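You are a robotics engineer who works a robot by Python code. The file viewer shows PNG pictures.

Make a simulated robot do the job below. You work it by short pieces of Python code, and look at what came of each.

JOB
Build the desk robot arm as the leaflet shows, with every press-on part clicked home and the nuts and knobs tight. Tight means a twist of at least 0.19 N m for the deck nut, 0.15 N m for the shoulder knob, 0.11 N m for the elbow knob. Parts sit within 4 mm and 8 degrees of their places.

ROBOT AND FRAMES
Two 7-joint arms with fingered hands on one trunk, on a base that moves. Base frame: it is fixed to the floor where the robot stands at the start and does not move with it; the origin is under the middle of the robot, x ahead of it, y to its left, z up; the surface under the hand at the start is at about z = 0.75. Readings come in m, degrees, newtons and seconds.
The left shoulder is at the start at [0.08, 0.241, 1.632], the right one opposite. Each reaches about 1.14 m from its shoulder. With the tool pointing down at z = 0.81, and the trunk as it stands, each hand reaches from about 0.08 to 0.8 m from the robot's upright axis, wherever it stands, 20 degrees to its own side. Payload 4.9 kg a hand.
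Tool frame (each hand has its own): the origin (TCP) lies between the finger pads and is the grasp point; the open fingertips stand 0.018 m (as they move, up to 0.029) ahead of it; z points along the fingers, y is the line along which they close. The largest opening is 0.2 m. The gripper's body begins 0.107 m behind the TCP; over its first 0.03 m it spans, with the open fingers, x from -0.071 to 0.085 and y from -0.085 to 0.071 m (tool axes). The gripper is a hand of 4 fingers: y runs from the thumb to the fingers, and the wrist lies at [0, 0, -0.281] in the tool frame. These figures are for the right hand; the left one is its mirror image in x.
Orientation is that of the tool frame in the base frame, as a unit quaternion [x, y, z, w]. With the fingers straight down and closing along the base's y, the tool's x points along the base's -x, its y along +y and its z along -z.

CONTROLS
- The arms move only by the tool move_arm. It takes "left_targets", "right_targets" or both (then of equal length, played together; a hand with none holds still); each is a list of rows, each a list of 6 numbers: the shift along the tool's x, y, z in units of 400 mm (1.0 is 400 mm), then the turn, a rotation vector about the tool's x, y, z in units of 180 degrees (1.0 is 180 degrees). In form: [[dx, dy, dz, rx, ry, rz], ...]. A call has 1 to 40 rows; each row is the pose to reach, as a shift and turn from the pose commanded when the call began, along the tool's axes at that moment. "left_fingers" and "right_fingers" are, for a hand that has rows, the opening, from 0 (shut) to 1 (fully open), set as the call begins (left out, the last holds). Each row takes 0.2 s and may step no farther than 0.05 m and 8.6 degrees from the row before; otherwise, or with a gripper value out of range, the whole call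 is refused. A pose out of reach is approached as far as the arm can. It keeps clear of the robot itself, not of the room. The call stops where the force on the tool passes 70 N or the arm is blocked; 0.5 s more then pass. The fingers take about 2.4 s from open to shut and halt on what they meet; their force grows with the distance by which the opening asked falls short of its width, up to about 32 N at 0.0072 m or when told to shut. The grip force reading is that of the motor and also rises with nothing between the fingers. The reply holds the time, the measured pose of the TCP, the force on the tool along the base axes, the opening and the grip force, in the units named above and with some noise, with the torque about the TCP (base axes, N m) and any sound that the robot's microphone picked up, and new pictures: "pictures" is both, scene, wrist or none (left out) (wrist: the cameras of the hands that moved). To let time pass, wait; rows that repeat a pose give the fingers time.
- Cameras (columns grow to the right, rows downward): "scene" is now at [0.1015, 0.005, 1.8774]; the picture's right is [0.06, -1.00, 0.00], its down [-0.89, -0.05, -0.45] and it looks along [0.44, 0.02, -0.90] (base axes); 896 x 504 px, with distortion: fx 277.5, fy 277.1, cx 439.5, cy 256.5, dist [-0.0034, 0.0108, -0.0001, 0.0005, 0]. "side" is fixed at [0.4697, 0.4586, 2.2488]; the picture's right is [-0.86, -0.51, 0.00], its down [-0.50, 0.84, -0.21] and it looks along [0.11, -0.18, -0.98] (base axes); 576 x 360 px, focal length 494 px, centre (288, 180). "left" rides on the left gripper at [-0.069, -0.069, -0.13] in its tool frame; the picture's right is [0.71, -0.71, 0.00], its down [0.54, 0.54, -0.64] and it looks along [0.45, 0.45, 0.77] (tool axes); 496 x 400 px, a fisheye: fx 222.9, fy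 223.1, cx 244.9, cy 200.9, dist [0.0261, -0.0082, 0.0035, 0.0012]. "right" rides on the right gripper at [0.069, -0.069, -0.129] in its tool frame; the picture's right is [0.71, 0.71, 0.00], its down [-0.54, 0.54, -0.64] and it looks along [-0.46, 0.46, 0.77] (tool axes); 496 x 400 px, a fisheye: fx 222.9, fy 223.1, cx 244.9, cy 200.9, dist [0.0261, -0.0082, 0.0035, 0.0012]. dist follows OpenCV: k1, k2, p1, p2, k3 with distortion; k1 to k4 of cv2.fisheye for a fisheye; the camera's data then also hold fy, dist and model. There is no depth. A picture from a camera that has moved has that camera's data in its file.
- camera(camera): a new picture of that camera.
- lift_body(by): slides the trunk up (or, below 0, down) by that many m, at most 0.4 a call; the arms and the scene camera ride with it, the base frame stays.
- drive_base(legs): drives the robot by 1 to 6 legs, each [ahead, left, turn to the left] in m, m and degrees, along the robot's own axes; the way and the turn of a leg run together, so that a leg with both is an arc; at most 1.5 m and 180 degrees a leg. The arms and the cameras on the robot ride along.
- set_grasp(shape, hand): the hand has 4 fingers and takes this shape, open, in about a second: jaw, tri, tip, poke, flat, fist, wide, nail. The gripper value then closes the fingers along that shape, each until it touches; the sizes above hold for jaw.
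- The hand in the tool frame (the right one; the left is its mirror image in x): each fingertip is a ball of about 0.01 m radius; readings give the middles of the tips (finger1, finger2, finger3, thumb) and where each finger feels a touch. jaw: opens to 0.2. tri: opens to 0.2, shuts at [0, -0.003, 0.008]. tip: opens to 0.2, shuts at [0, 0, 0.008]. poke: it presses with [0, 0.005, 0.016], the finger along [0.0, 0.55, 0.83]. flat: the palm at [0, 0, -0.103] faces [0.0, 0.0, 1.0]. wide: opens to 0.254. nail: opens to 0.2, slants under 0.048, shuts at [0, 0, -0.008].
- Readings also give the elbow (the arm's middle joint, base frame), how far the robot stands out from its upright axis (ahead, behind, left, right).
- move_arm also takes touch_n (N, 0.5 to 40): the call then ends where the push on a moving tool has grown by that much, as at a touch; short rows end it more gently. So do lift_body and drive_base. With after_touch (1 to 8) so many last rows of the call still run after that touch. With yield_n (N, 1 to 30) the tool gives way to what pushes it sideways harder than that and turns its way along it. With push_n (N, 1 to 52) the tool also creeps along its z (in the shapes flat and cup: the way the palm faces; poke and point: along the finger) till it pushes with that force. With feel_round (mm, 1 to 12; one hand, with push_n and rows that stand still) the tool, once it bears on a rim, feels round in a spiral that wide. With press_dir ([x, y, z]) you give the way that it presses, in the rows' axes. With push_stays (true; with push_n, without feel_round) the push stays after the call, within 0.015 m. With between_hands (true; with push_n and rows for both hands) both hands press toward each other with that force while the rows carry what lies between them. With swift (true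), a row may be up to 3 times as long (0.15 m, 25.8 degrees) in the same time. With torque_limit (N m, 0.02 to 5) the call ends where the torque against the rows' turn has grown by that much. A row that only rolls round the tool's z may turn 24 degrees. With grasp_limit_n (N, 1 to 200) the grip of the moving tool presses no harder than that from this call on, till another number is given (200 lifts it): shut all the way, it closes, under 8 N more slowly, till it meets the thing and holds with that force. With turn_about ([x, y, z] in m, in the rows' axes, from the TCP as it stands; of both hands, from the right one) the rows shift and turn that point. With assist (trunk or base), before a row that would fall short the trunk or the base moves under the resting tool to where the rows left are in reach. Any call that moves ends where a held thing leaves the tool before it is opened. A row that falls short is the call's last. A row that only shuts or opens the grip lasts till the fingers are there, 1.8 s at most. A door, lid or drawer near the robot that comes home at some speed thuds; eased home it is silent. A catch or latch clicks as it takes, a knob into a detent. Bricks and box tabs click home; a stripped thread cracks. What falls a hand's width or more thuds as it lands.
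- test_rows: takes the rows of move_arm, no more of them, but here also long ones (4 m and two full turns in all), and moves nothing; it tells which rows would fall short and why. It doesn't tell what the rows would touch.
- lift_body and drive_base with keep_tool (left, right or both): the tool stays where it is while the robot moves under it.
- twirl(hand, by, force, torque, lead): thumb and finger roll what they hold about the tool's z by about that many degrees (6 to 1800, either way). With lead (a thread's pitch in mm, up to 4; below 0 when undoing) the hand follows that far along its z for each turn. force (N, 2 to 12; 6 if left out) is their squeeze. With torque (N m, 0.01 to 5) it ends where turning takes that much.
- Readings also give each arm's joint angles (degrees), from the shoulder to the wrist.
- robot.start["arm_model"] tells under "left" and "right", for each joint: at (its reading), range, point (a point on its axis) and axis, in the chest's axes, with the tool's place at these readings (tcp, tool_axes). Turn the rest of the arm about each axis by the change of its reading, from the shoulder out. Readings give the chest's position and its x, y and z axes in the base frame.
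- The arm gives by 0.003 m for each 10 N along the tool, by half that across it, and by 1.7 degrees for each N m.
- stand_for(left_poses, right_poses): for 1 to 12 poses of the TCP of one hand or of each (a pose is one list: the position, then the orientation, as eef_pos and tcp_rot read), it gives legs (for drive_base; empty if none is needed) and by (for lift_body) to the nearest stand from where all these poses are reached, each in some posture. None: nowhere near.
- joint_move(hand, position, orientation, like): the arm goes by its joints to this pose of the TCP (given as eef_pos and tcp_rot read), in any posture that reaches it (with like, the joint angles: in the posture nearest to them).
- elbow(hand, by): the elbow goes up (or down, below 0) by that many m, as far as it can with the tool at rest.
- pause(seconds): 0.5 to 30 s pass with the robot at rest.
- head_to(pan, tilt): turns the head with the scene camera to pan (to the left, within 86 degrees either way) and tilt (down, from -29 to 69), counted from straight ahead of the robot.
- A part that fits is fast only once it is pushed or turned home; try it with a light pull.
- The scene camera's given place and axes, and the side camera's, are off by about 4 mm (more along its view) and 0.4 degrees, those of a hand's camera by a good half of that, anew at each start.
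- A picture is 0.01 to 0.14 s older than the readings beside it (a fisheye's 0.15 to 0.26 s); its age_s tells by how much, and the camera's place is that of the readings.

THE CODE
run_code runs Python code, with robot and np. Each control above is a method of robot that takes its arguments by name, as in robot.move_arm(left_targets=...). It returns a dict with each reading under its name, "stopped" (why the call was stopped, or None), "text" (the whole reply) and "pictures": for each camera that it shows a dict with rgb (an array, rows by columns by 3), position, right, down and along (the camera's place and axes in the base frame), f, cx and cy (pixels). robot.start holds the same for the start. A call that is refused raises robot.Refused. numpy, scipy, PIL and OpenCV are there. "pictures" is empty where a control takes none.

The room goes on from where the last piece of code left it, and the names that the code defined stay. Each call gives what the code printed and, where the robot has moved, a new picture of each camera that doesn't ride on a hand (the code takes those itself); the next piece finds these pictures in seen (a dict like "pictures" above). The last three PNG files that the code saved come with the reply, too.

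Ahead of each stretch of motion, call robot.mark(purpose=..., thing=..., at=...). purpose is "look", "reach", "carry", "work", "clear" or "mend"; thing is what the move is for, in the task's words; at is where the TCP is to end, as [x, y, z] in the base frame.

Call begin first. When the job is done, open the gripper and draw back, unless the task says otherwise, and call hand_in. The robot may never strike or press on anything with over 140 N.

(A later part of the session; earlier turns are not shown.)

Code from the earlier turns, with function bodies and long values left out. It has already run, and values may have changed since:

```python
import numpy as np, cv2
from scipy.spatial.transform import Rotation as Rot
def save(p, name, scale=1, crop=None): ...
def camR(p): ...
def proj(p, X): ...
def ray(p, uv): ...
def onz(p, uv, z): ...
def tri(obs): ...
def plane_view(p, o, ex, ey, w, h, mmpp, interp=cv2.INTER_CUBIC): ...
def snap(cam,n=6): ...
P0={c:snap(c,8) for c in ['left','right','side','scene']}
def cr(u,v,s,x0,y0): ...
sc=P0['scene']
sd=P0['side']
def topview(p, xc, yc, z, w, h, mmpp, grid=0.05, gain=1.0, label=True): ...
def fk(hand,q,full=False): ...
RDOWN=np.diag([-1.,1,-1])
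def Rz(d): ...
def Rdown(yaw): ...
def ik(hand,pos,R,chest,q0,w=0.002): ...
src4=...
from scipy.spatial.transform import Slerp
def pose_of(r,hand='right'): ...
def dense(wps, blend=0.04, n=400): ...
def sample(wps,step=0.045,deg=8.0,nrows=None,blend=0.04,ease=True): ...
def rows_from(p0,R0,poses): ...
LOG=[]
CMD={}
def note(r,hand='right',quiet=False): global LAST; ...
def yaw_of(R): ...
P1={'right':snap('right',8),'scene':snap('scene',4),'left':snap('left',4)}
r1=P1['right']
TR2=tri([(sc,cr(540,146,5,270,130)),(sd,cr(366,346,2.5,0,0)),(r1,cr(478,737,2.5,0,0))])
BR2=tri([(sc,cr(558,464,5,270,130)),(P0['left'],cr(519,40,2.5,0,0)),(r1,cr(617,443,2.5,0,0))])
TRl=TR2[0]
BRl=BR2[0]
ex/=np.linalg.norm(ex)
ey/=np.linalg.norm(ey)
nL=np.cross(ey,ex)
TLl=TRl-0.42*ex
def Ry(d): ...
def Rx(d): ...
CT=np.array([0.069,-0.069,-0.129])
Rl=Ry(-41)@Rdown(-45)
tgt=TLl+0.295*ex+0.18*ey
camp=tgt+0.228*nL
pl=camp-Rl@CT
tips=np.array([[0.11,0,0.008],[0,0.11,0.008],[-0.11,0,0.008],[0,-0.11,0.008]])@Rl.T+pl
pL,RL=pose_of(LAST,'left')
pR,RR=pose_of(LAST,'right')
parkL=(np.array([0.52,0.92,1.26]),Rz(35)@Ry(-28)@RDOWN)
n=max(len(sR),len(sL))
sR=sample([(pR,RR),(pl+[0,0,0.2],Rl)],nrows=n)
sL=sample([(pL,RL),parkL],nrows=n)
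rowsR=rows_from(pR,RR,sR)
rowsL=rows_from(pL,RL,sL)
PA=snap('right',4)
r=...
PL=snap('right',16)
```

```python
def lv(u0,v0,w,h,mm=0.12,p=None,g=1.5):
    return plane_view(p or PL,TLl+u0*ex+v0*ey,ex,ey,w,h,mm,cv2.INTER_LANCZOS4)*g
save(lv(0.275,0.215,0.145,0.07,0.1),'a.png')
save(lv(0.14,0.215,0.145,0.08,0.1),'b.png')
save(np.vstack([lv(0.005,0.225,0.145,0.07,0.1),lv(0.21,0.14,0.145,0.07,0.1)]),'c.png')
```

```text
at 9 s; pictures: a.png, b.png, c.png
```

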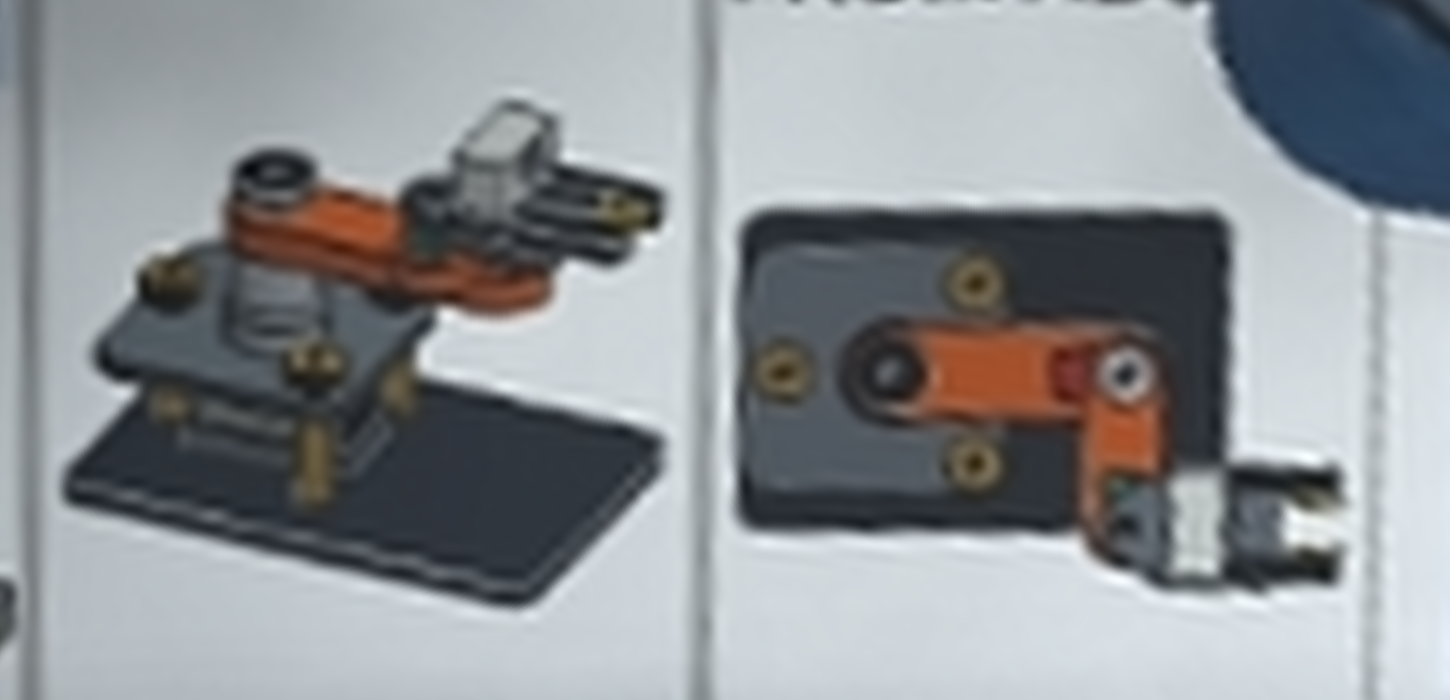

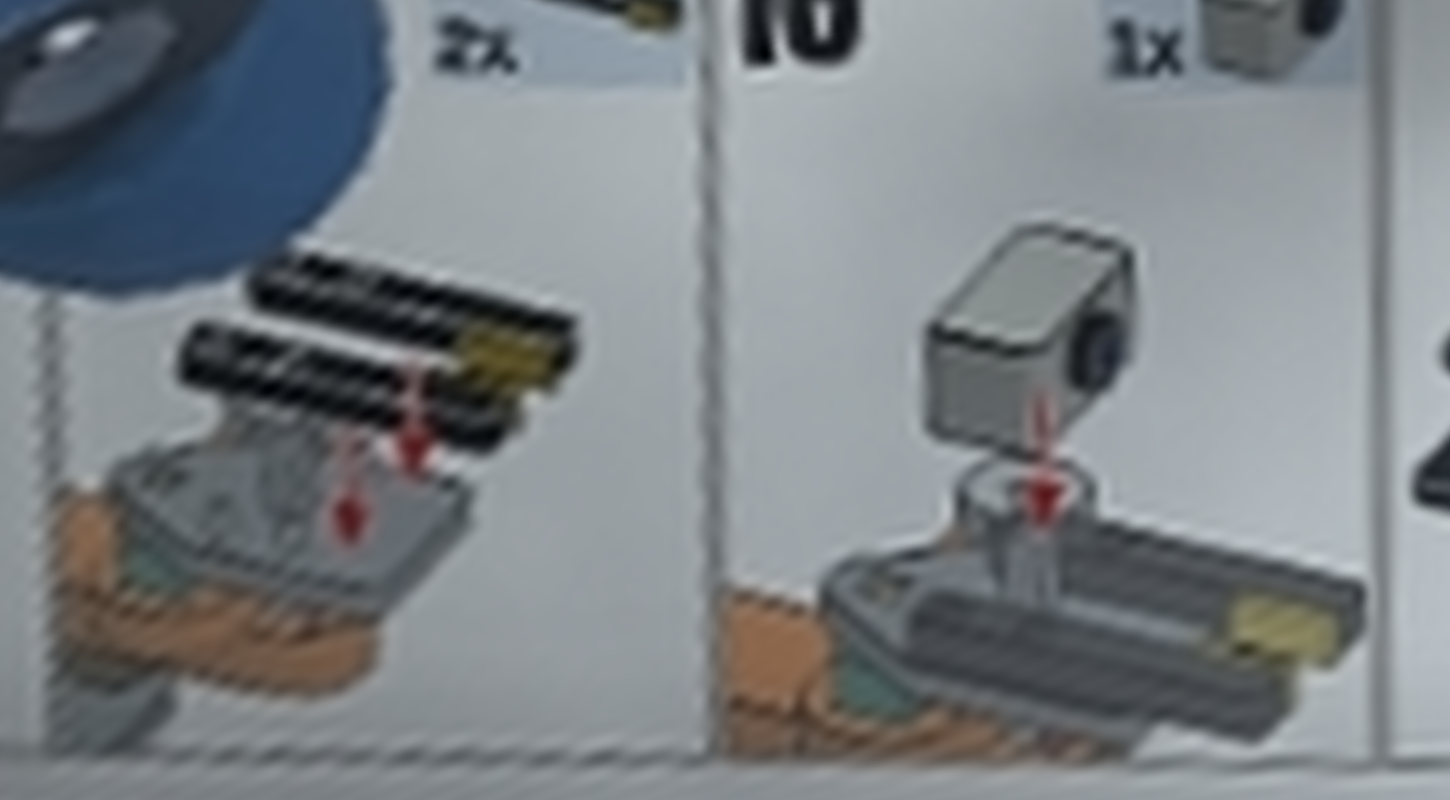

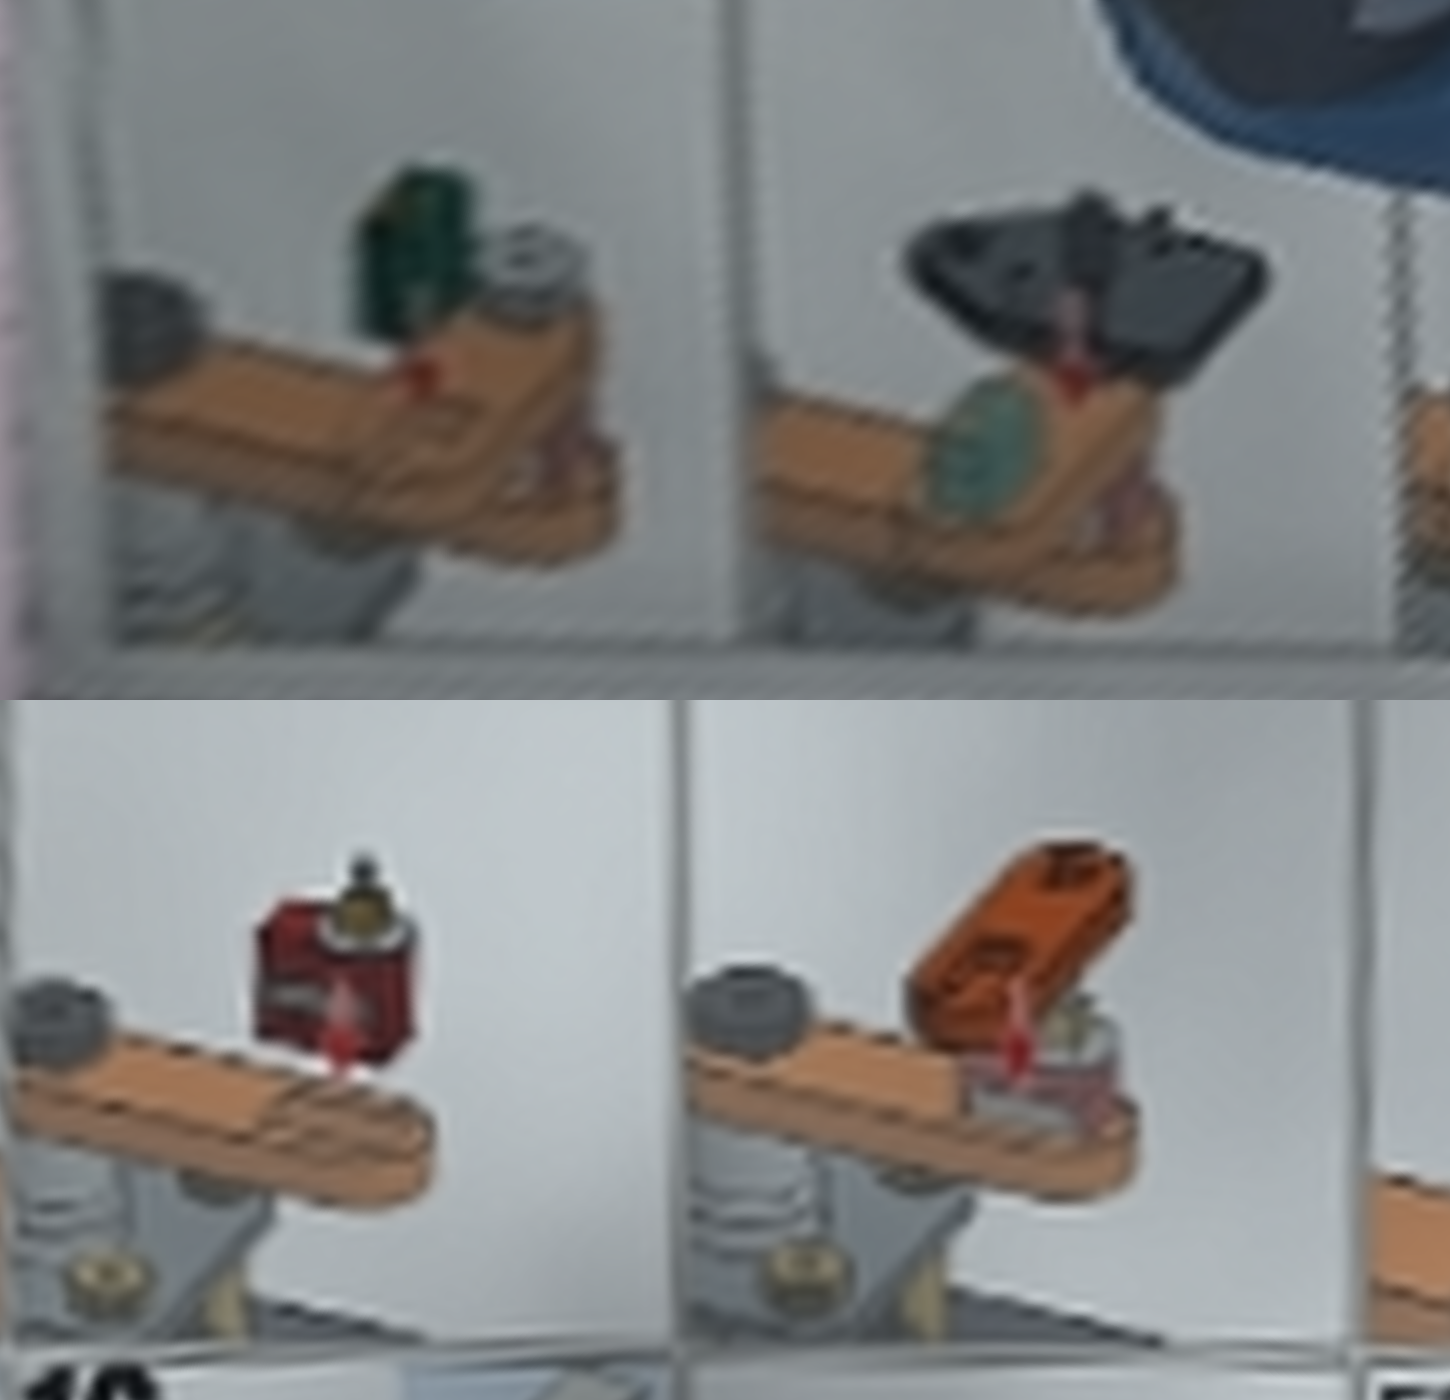

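```python
save(plane_view(PA,TLl,ex,ey,0.43,0.31,0.3,cv2.INTER_LANCZOS4)*1.4,'a.png')
save(plane_view(P1['left'],TLl,ex,ey,0.43,0.31,0.3,cv2.INTER_LANCZOS4)*1.6,'b.png')
save(np.vstack([lv(0.14,0.03,0.145,0.085,0.1),lv(0.28,0.03,0.145,0.085,0.1)]),'c.png')
```

```text
at 9 s; pictures: a.png, b.png, c.png
```

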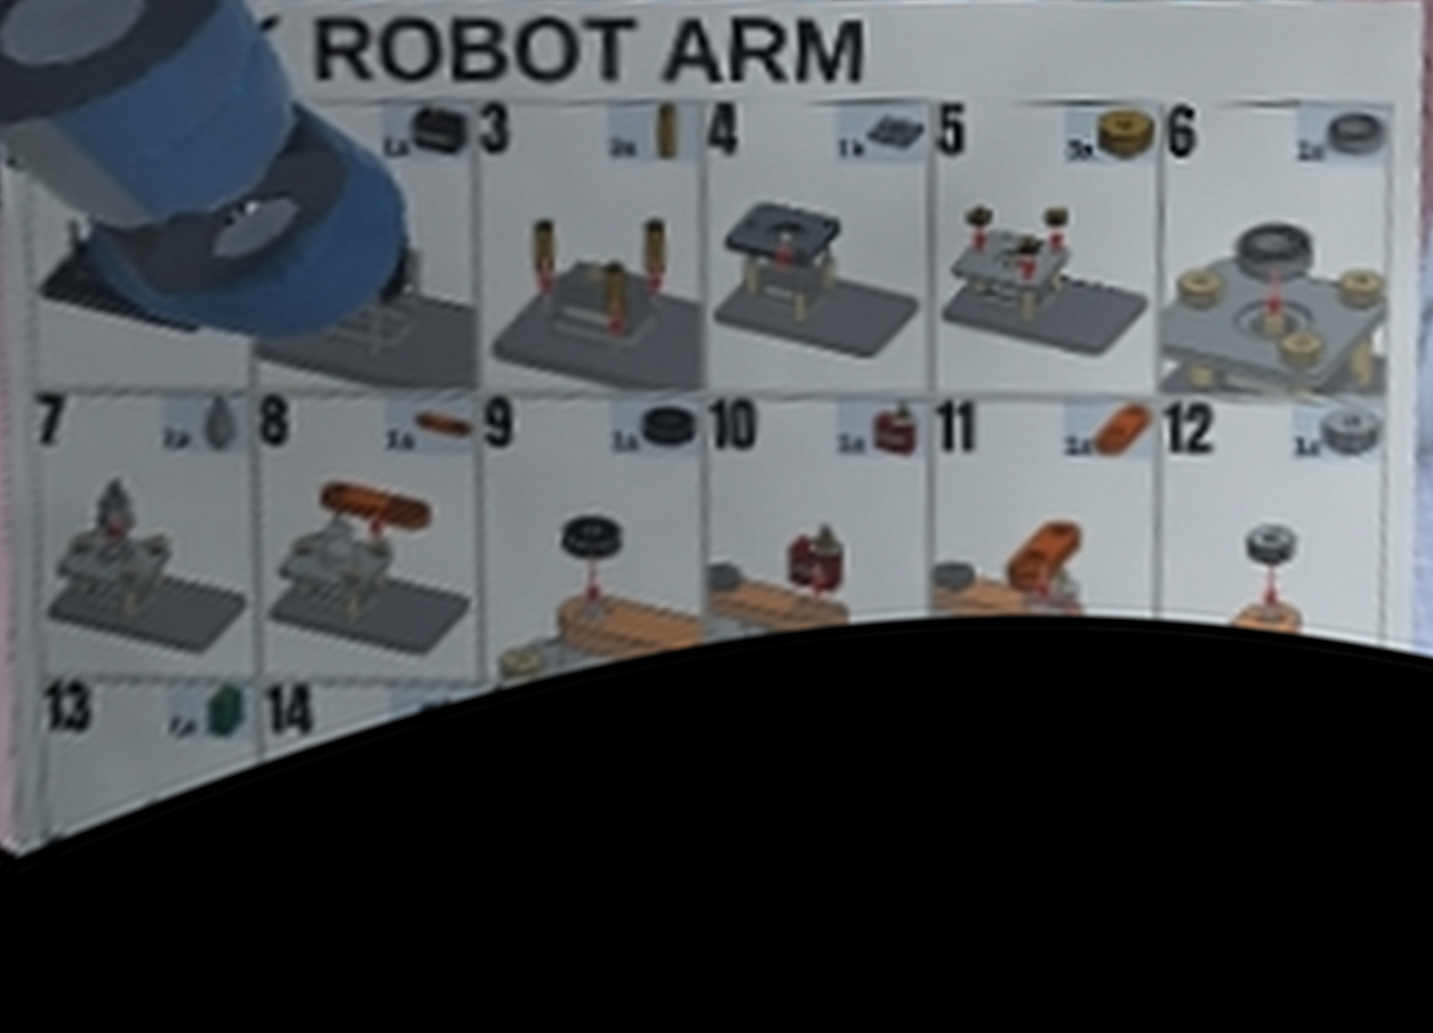

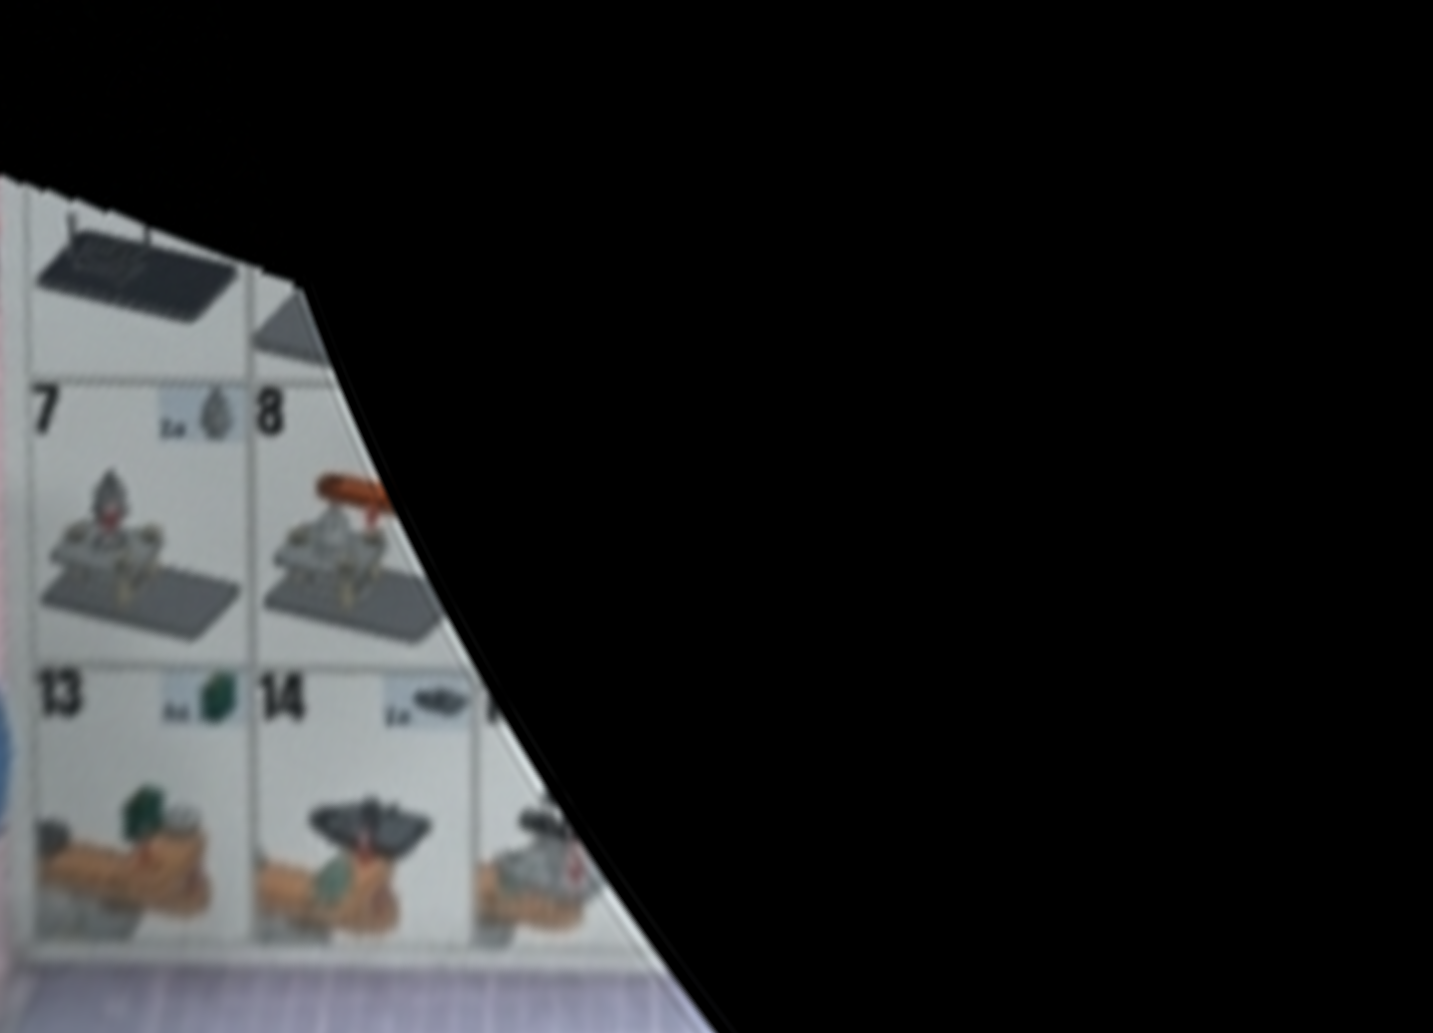

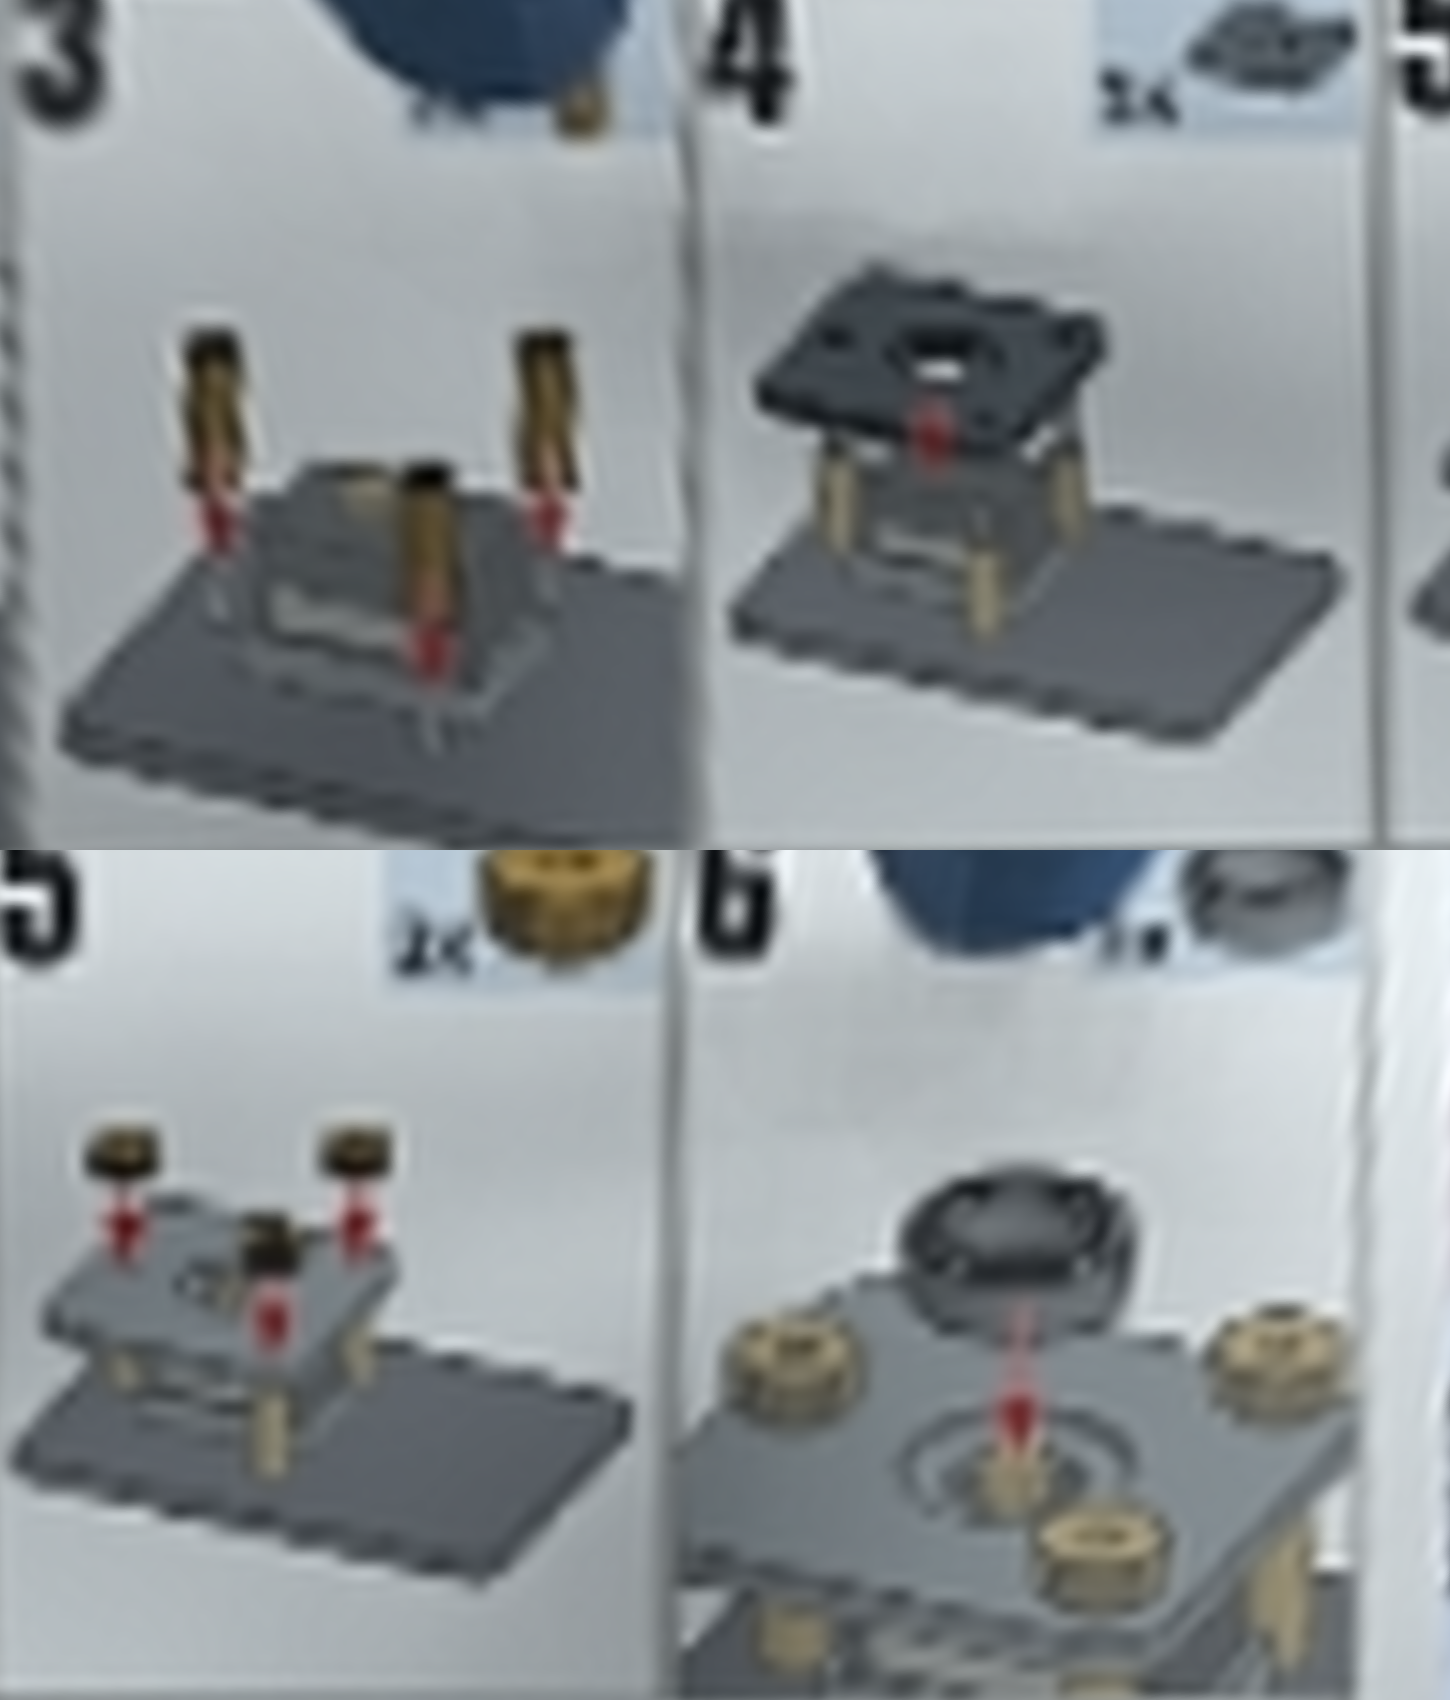

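```python
src5 = r'''
VIEWS=[]
def look(tag,n=10,cam='right'):
    p=snap(cam,n); p['tag']=tag; p['read']={k:v for k,v in LAST.items() if k not in('pictures','text')}
    p['position0']=p['position'].copy(); p['R0']=camR(p)
    if cam=='right':
        VIEWS.append(p); applycal(p)
    return p
CAL=np.zeros(6)
def applycal(p,cal=None):
    cal=CAL if cal is None else cal
    R=p['R0']@Rot.from_rotvec(cal[3:]).as_matrix()
    p['position']=p['position0']+p['R0']@cal[:3]; p['right'],p['down'],p['along']=R.T
    return p
def go(wps,fingers=None,step=0.045,deg=8.0,blend=0.04,ease=True,hold=0,test=False,quiet=False,frm=None,**kw):
    p0,R0=frm if frm is not None else CMD['right']
    poses=sample([(p0,R0)]+[(np.array(p,float),R) for p,R in wps],step,deg,None,blend,ease)
    poses+= [poses[-1]]*hold
    rows=rows_from(p0,R0,poses)
    if test:
        t=robot.test_rows(right_targets=rows)['text']; print(len(rows),'rows:',t); return t
    if fingers is not None: kw['right_fingers']=float(fingers)
    r=robot.move_arm(right_targets=rows,**kw); note(r,quiet=quiet)
    if r['stopped'] is None and 'push_n' not in kw and 'yield_n' not in kw: CMD['right']=poses[-1]
    else: CMD['right']=pose_of(r)
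    return r
'''
open('lib.py','a').write(src5); exec(src5)
for p,tag,rd in [(P0['right'],'start',robot.start),(P1['right'],'drive',LOG[0]),(PA,'leafA',LOG[1]),(PL,'leaf',LOG[2])]:
    p['tag']=tag; p['read']={k:v for k,v in rd.items() if k not in('pictures','text','arm_model')}; p['position0']=p['position'].copy(); p['R0']=camR(p); VIEWS.append(p)
    pp,RR=pose_of(rd); print(RR.T@(p['position']-pp), (RR.T@p['R0']).T.ravel())
CMD['right']=pose_of(LAST)
t=go([((0.583,0.43,0.875),Rdown(-45))],test=True)
if t.startswith('every row'):
    robot.mark(purpose="look",thing="base plate",at=[0.583,0.43,0.875])
    go([((0.583,0.43,0.875),Rdown(-45))]); print(LAST['right_joint angles'])
    VB=look('base0',16); save(VB,'r.png',2.5)
```

```text
[ 0.0699 -0.0704 -0.1279] [ 0.706   0.7082 -0.0013 -0.5421  0.5393 -0.6445 -0.4557  0.4557  0.7646]
[ 0.0693 -0.0697 -0.1275] [ 0.7066  0.7076 -0.001  -0.5417  0.54   -0.6442 -0.4553  0.4557  0.7649]
[ 0.0689 -0.0698 -0.1302] [ 0.7079  0.7063 -0.0011 -0.5414  0.5416 -0.6431 -0.4537  0.4558  0.7658]
[ 0.0701 -0.0709 -0.1289] [ 0.7086  0.7056  0.0023 -0.5388  0.5432 -0.6439 -0.4556  0.455   0.7651]
8 rows: every row is in reach
right fingertips at the last pose, as now bent (base frame): [[0.504, 0.505, 0.866], [0.658, 0.506, 0.866], [0.658, 0.351, 0.866], [0.504, 0.351, 0.866]]
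t 11.4 stop: None pos [0.5815 0.4274 0.873 ] yaw -45.03 tilt 0.36 F [-0.7, 0.4, -0.6] M [-0.07, -0.04, 0.02] open 0.2001 grip 0.1
    right joints allow a turn about the tool's z of : [210.0, -210.0]
[-27.9, 28.8, -17.6, 82.3, 8.6, -109.7, 1.4]
at 11 s; pictures: scene, side, r.png
```

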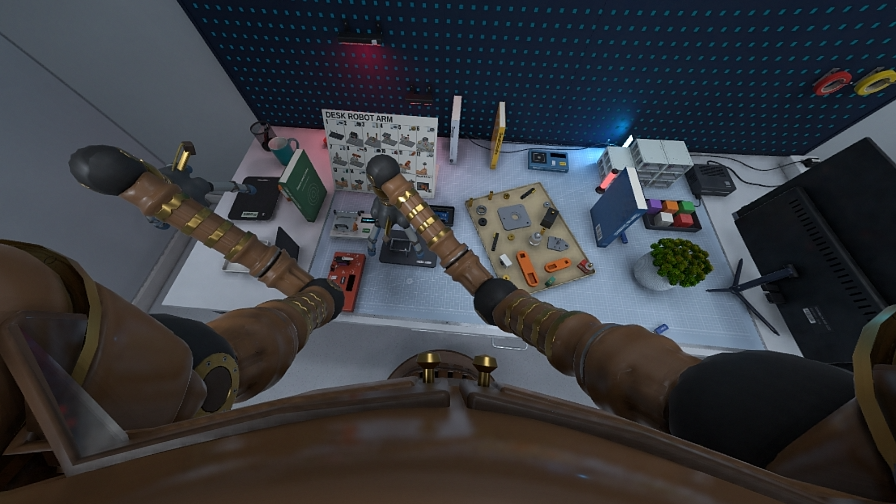

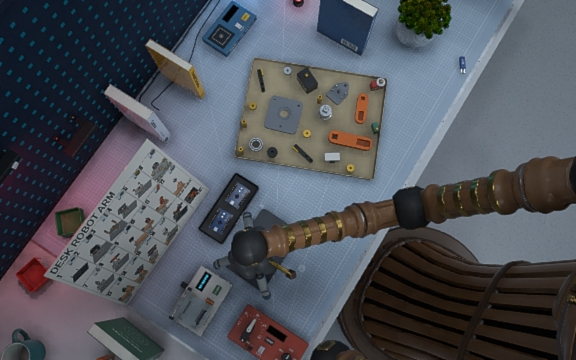

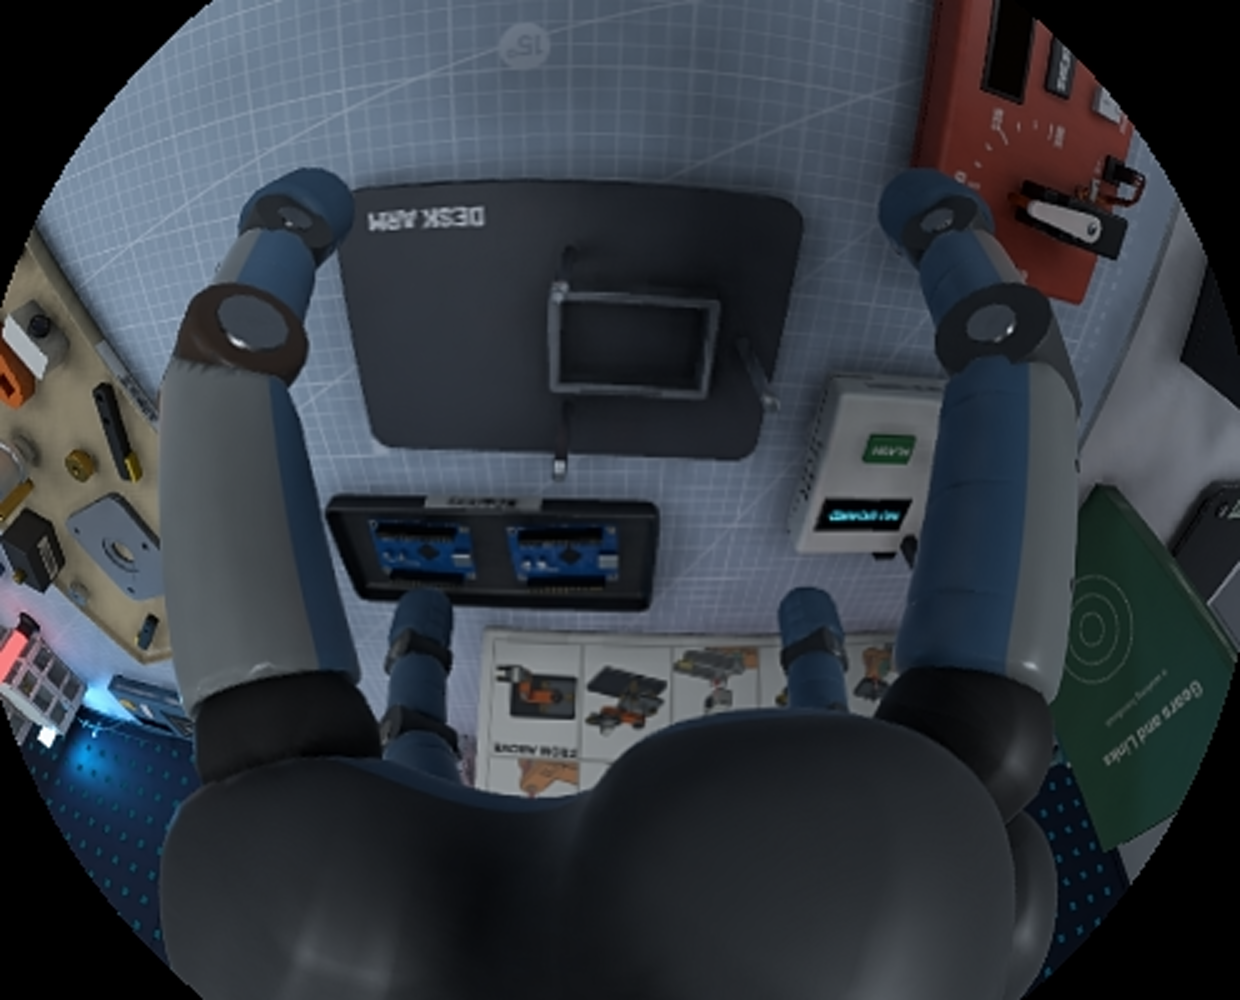

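```python
save(topview(VB,0.55,0.38,0.75,0.42,0.36,0.3,gain=1.5),'a.png')
save(topview(P1['right'],0.6,0.3,0.75,0.6,0.5,0.45,gain=1.2),'b.png')
def spec(p,xc,yc,w,h,z=0.75):
    im=topview(p,xc,yc,z,w,h,0.5,grid=0).astype(float).mean(2)
    hp=im-cv2.GaussianBlur(im,(0,0),8); hp*=np.outer(np.hanning(hp.shape[0]),np.hanning(hp.shape[1]))
    F=np.abs(np.fft.fftshift(np.fft.fft2(hp,(4096,4096)))); f=np.fft.fftshift(np.fft.fftfreq(4096,0.5))
    for m in [((f[:,None]>0.06)&(f[:,None]<0.16)&(abs(f[None,:])<0.02)),((f[None,:]>0.06)&(f[None,:]<0.16)&(abs(f[:,None])<0.02))]:
        i,j=np.unravel_index(np.argmax(F*m),F.shape); print('pitch',1/np.hypot(f[i],f[j]),'ang',np.degrees(np.arctan2(f[j],f[i])))
spec(VB,0.47,0.38,0.2,0.08); spec(P1['right'],0.52,0.2,0.14,0.16)
```

```text
pitch 9.797248899631331 ang -1.0964360839930283
pitch 9.93987389251755 ang 88.8876003837022
pitch 9.891873145249471 ang -1.1070270456807774
pitch 9.890834852451155 ang 88.6163130326315
at 11 s; pictures: a.png, b.png
```

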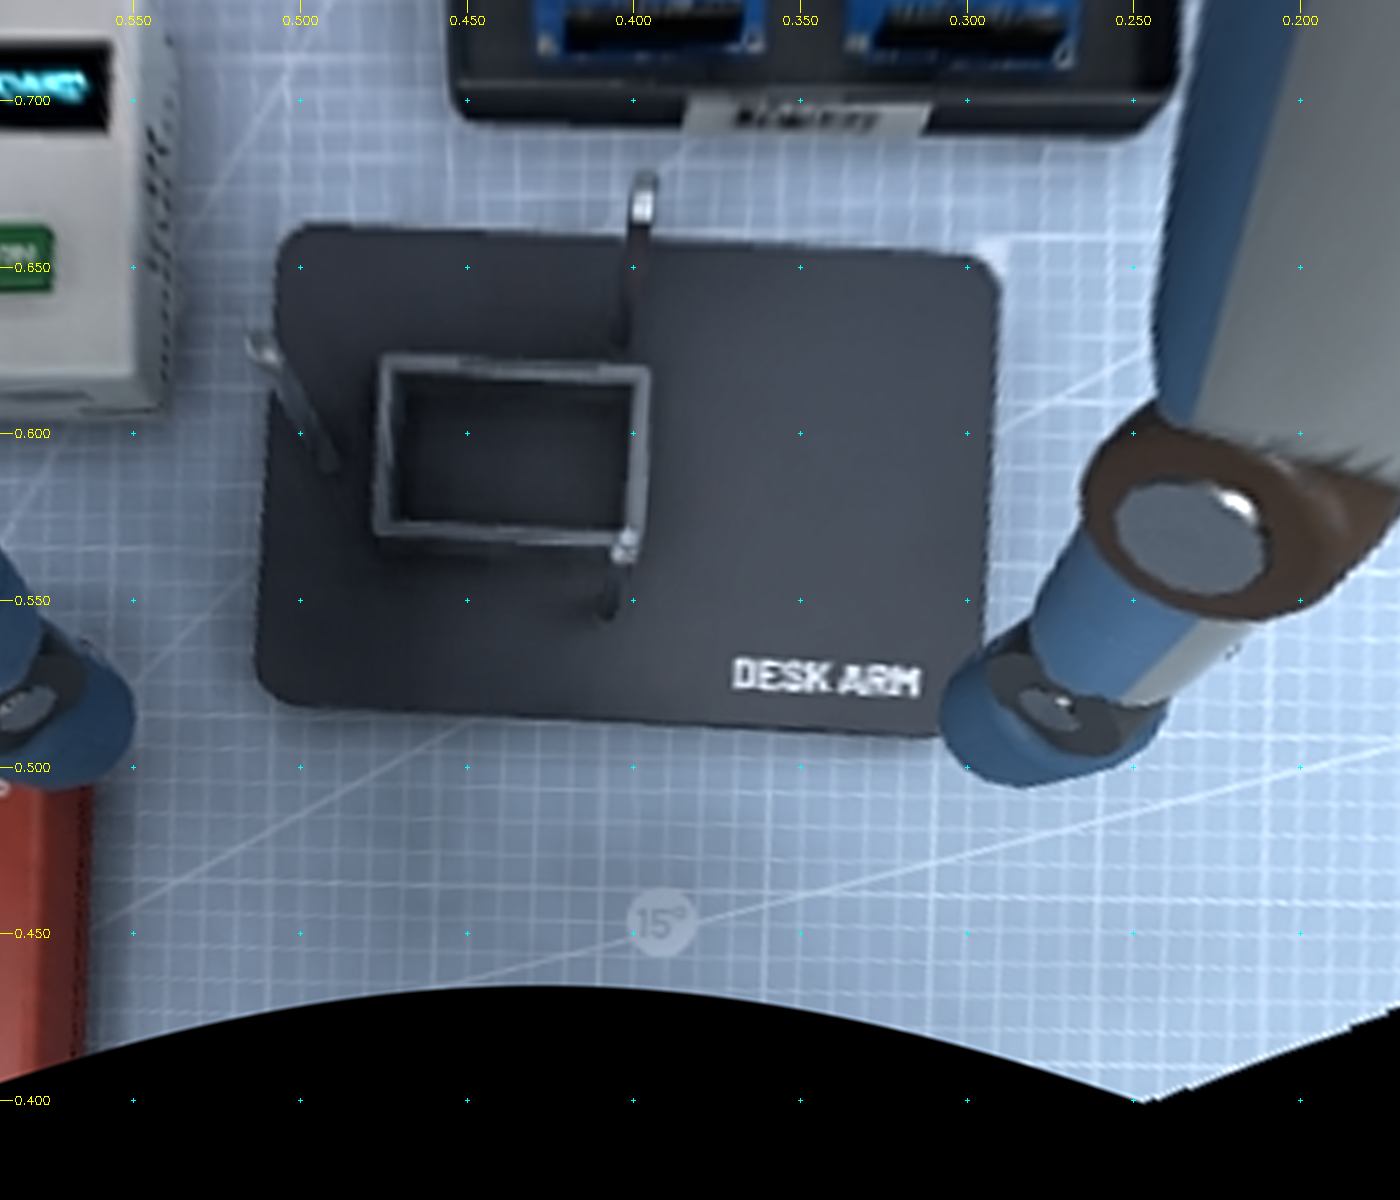

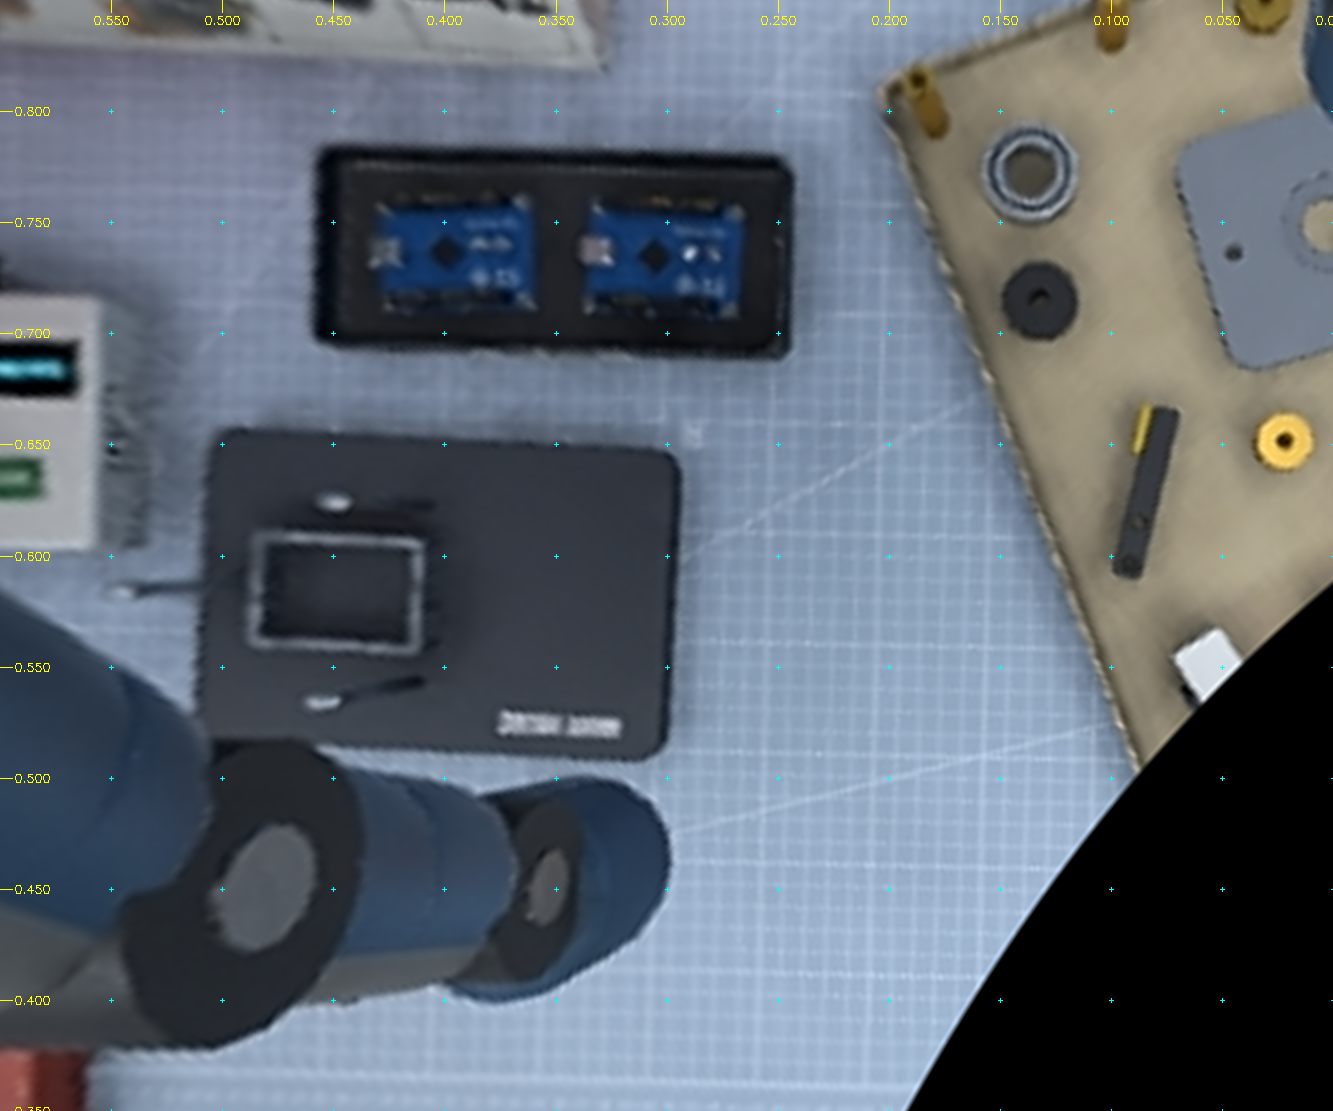

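```python
robot.mark(purpose="reach",thing="base servo",at=[0.725,-0.115,0.88])
r=note(robot.set_grasp(shape='tip',hand='right')); print(r['right_fingertips'])
VB2=look('base0tip',8)
wp=[((0.66,0.15,0.92),Rdown(-36)),((0.725,-0.115,0.885),Rdown(-27))]
t=go(wp,test=True,blend=0.15)
if t.startswith('every row'):
    go(wp,blend=0.15,fingers=0.42); print(LAST['right_joint angles'],LAST['right_fingertips'])
    VS=look('servo0',16); save(VS,'r.png',2.5)
```

```text
t 12.3 stop: None pos [0.5815 0.4274 0.873 ] yaw -45.03 tilt 0.36 F [-0.8, -0.3, 0.4] M [0.01, 0.02, -0.01] open 0.2001 grip 0.1
[[0.1446, -0.0002, -0.0133], [-0.0007, 0.1084, 0.0081], [-0.1448, 0.0002, -0.0131], [-0.0003, -0.1098, 0.0085]]
14 rows: every row is in reach
right fingertips at the last pose, as now bent (base frame): [[0.595, -0.051, 0.898], [0.773, -0.019, 0.877], [0.853, -0.182, 0.898], [0.674, -0.214, 0.877]]
t 16.5 stop: None pos [ 0.7245 -0.1166  0.8841] yaw -26.93 tilt 0.32 F [0.3, 0.5, 0.0] M [0.03, 0.0, -0.01] open 0.0845 grip 0.0
    right joints allow a turn about the tool's z of : [250.0, -140.0]
[41.6, 36.2, -47.5, 82.5, 26.8, -106.5, -54.8] [[0.1457, -0.0006, -0.0127], [0.0001, 0.0516, 0.0076], [-0.1463, 0.0001, -0.0133], [-0.0008, -0.0523, 0.0085]]
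at 16 s; pictures: scene, side, r.png
```

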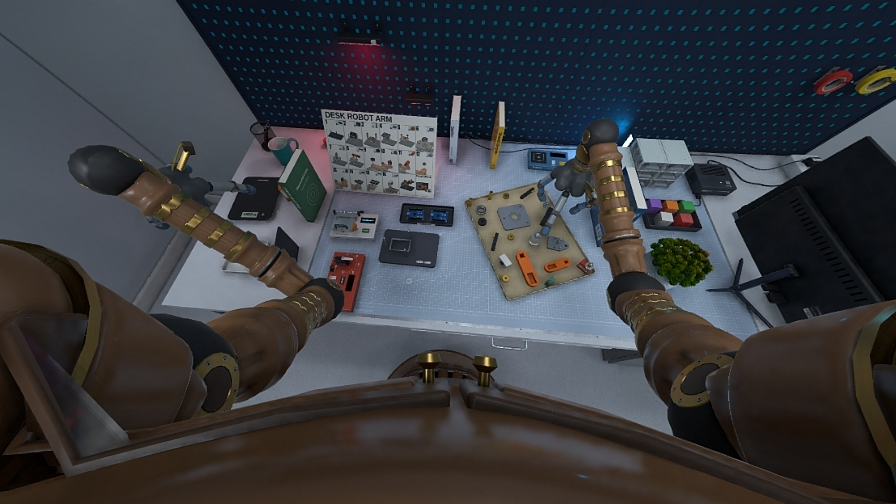

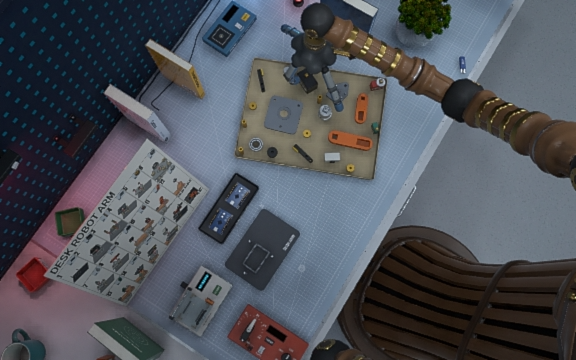

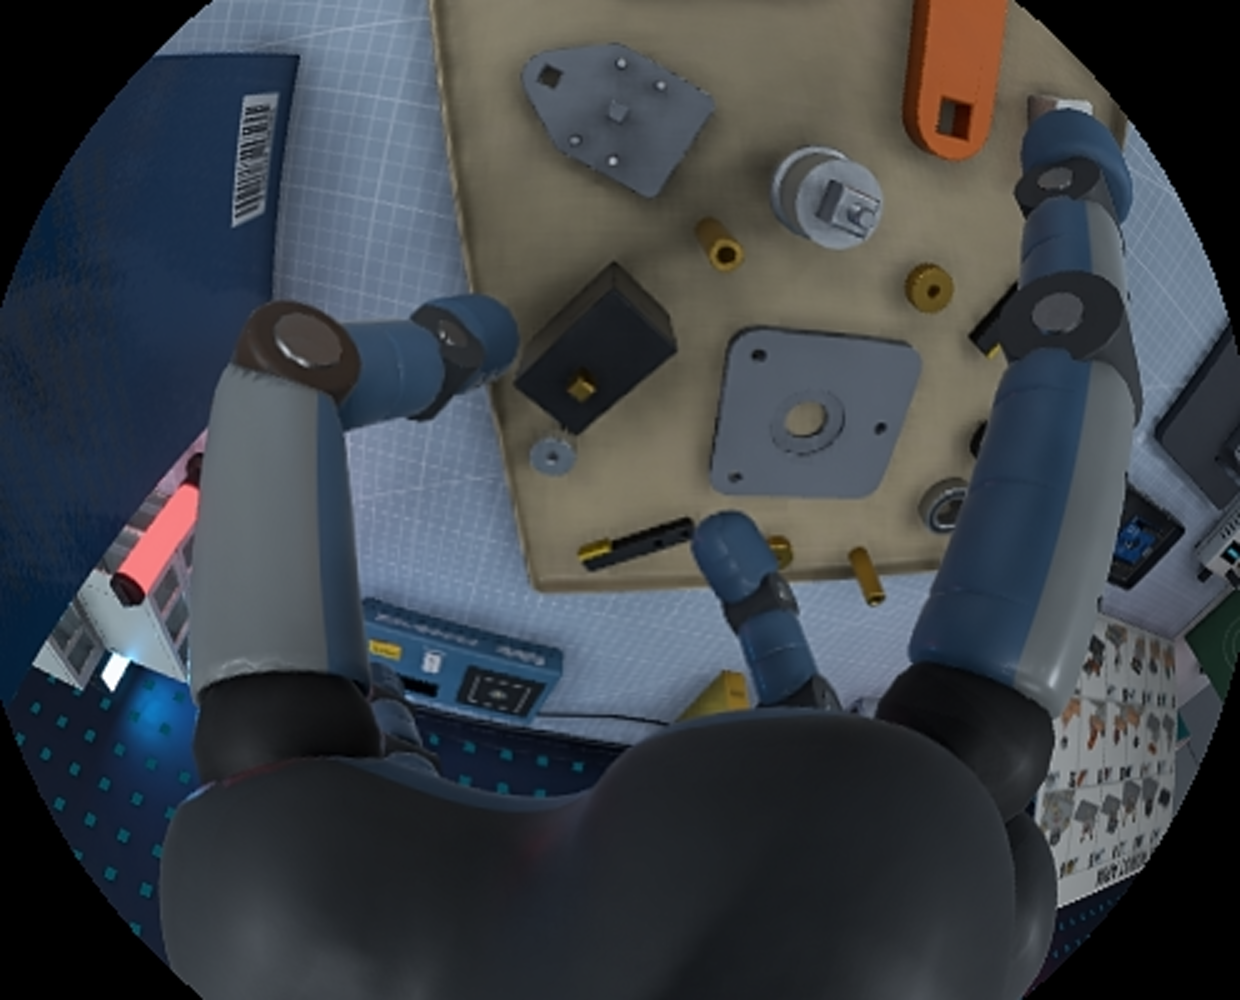

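```python
src6 = r'''
def lattice_pts(p,lat,maxfoot=3.2,sig=9,stepmm=16,box=(0.36,0.98,-0.45,0.66)):
    # lat: z,th,sx,sy,a0,b0 ; lattice coords a=(X.ea-a0)/sx
    z,th,sx,sy,a0,b0=lat; ea=np.array([np.cos(th),np.sin(th),0]); eb=np.array([-np.sin(th),np.cos(th),0])
    mm=0.001; A=np.arange(box[0],box[1],mm); B=np.arange(box[2],box[3],mm)
    X=A[:,None,None]*ea+B[None,:,None]*eb+np.array([0,0,z]); uv=proj(p,X).astype(np.float32)
    im=cv2.remap(p['rgb'],uv[...,0],uv[...,1],cv2.INTER_CUBIC)
    g=im.mean(2); sm=cv2.GaussianBlur(im,(0,0),1.5); gs=sm.mean(2)
    rb=sm[...,0]/(sm[...,2]+1e-3); gb=sm[...,1]/(sm[...,2]+1e-3)
    m=(rb>0.64)&(rb<0.90)&(gb>0.78)&(gb<0.95)&(gs>62)&(uv[...,0]>3)&(uv[...,0]<492)&(uv[...,1]>3)&(uv[...,1]<396)
    m=cv2.erode(m.astype(np.uint8),np.ones((5,5),np.uint8)).astype(np.float32)
    J=np.stack([np.gradient(uv,axis=0),np.gradient(uv,axis=1)],-1)
    Ji=np.linalg.pinv(J[::stepmm,::stepmm]); 
    lg=np.log(np.maximum(g,1)); G=lambda x,s:cv2.GaussianBlur(x.astype(np.float32),(0,0),s)
    hp=(lg-G(lg*m,5)/(G(m,5)+1e-4))*m; cov=G(m,sig)[::stepmm,::stepmm]
    out=[]
    for k,(C,s,c0) in enumerate([(A[:,None]+0*B[None,:],sx,a0),(0*A[:,None]+B[None,:],sy,b0)]):
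        ph=2*np.pi*(C-c0)/s; c=(G(hp*np.cos(ph),sig)+1j*G(hp*np.sin(ph),sig))[::stepmm,::stepmm]
        foot=np.linalg.norm(Ji[...,k,:],axis=-1)
        ok=(cov>0.93)&(np.abs(c)>0.004)&(foot<maxfoot)
        off=np.angle(c)/(2*np.pi)   # lines are seen at lattice coordinate n+off
        U=uv[::stepmm,::stepmm][ok]; L=((C-c0)/s)[::stepmm,::stepmm][ok]
        out.append(np.c_[U,np.full(len(U),k),L-off[ok],off[ok],foot[ok],np.abs(c)[ok],X[::stepmm,::stepmm][ok][:,:2]])
    return np.vstack(out)
'''
open('lib.py','a').write(src6); exec(src6)
import matplotlib
print(matplotlib.__version__)
```

```text
Traceback (most recent call last):
  File "code15", line 28, in <module>
    import matplotlib
ModuleNotFoundError: No module named 'matplotlib'
at 16 s; pictures: none, as the robot has not moved
```

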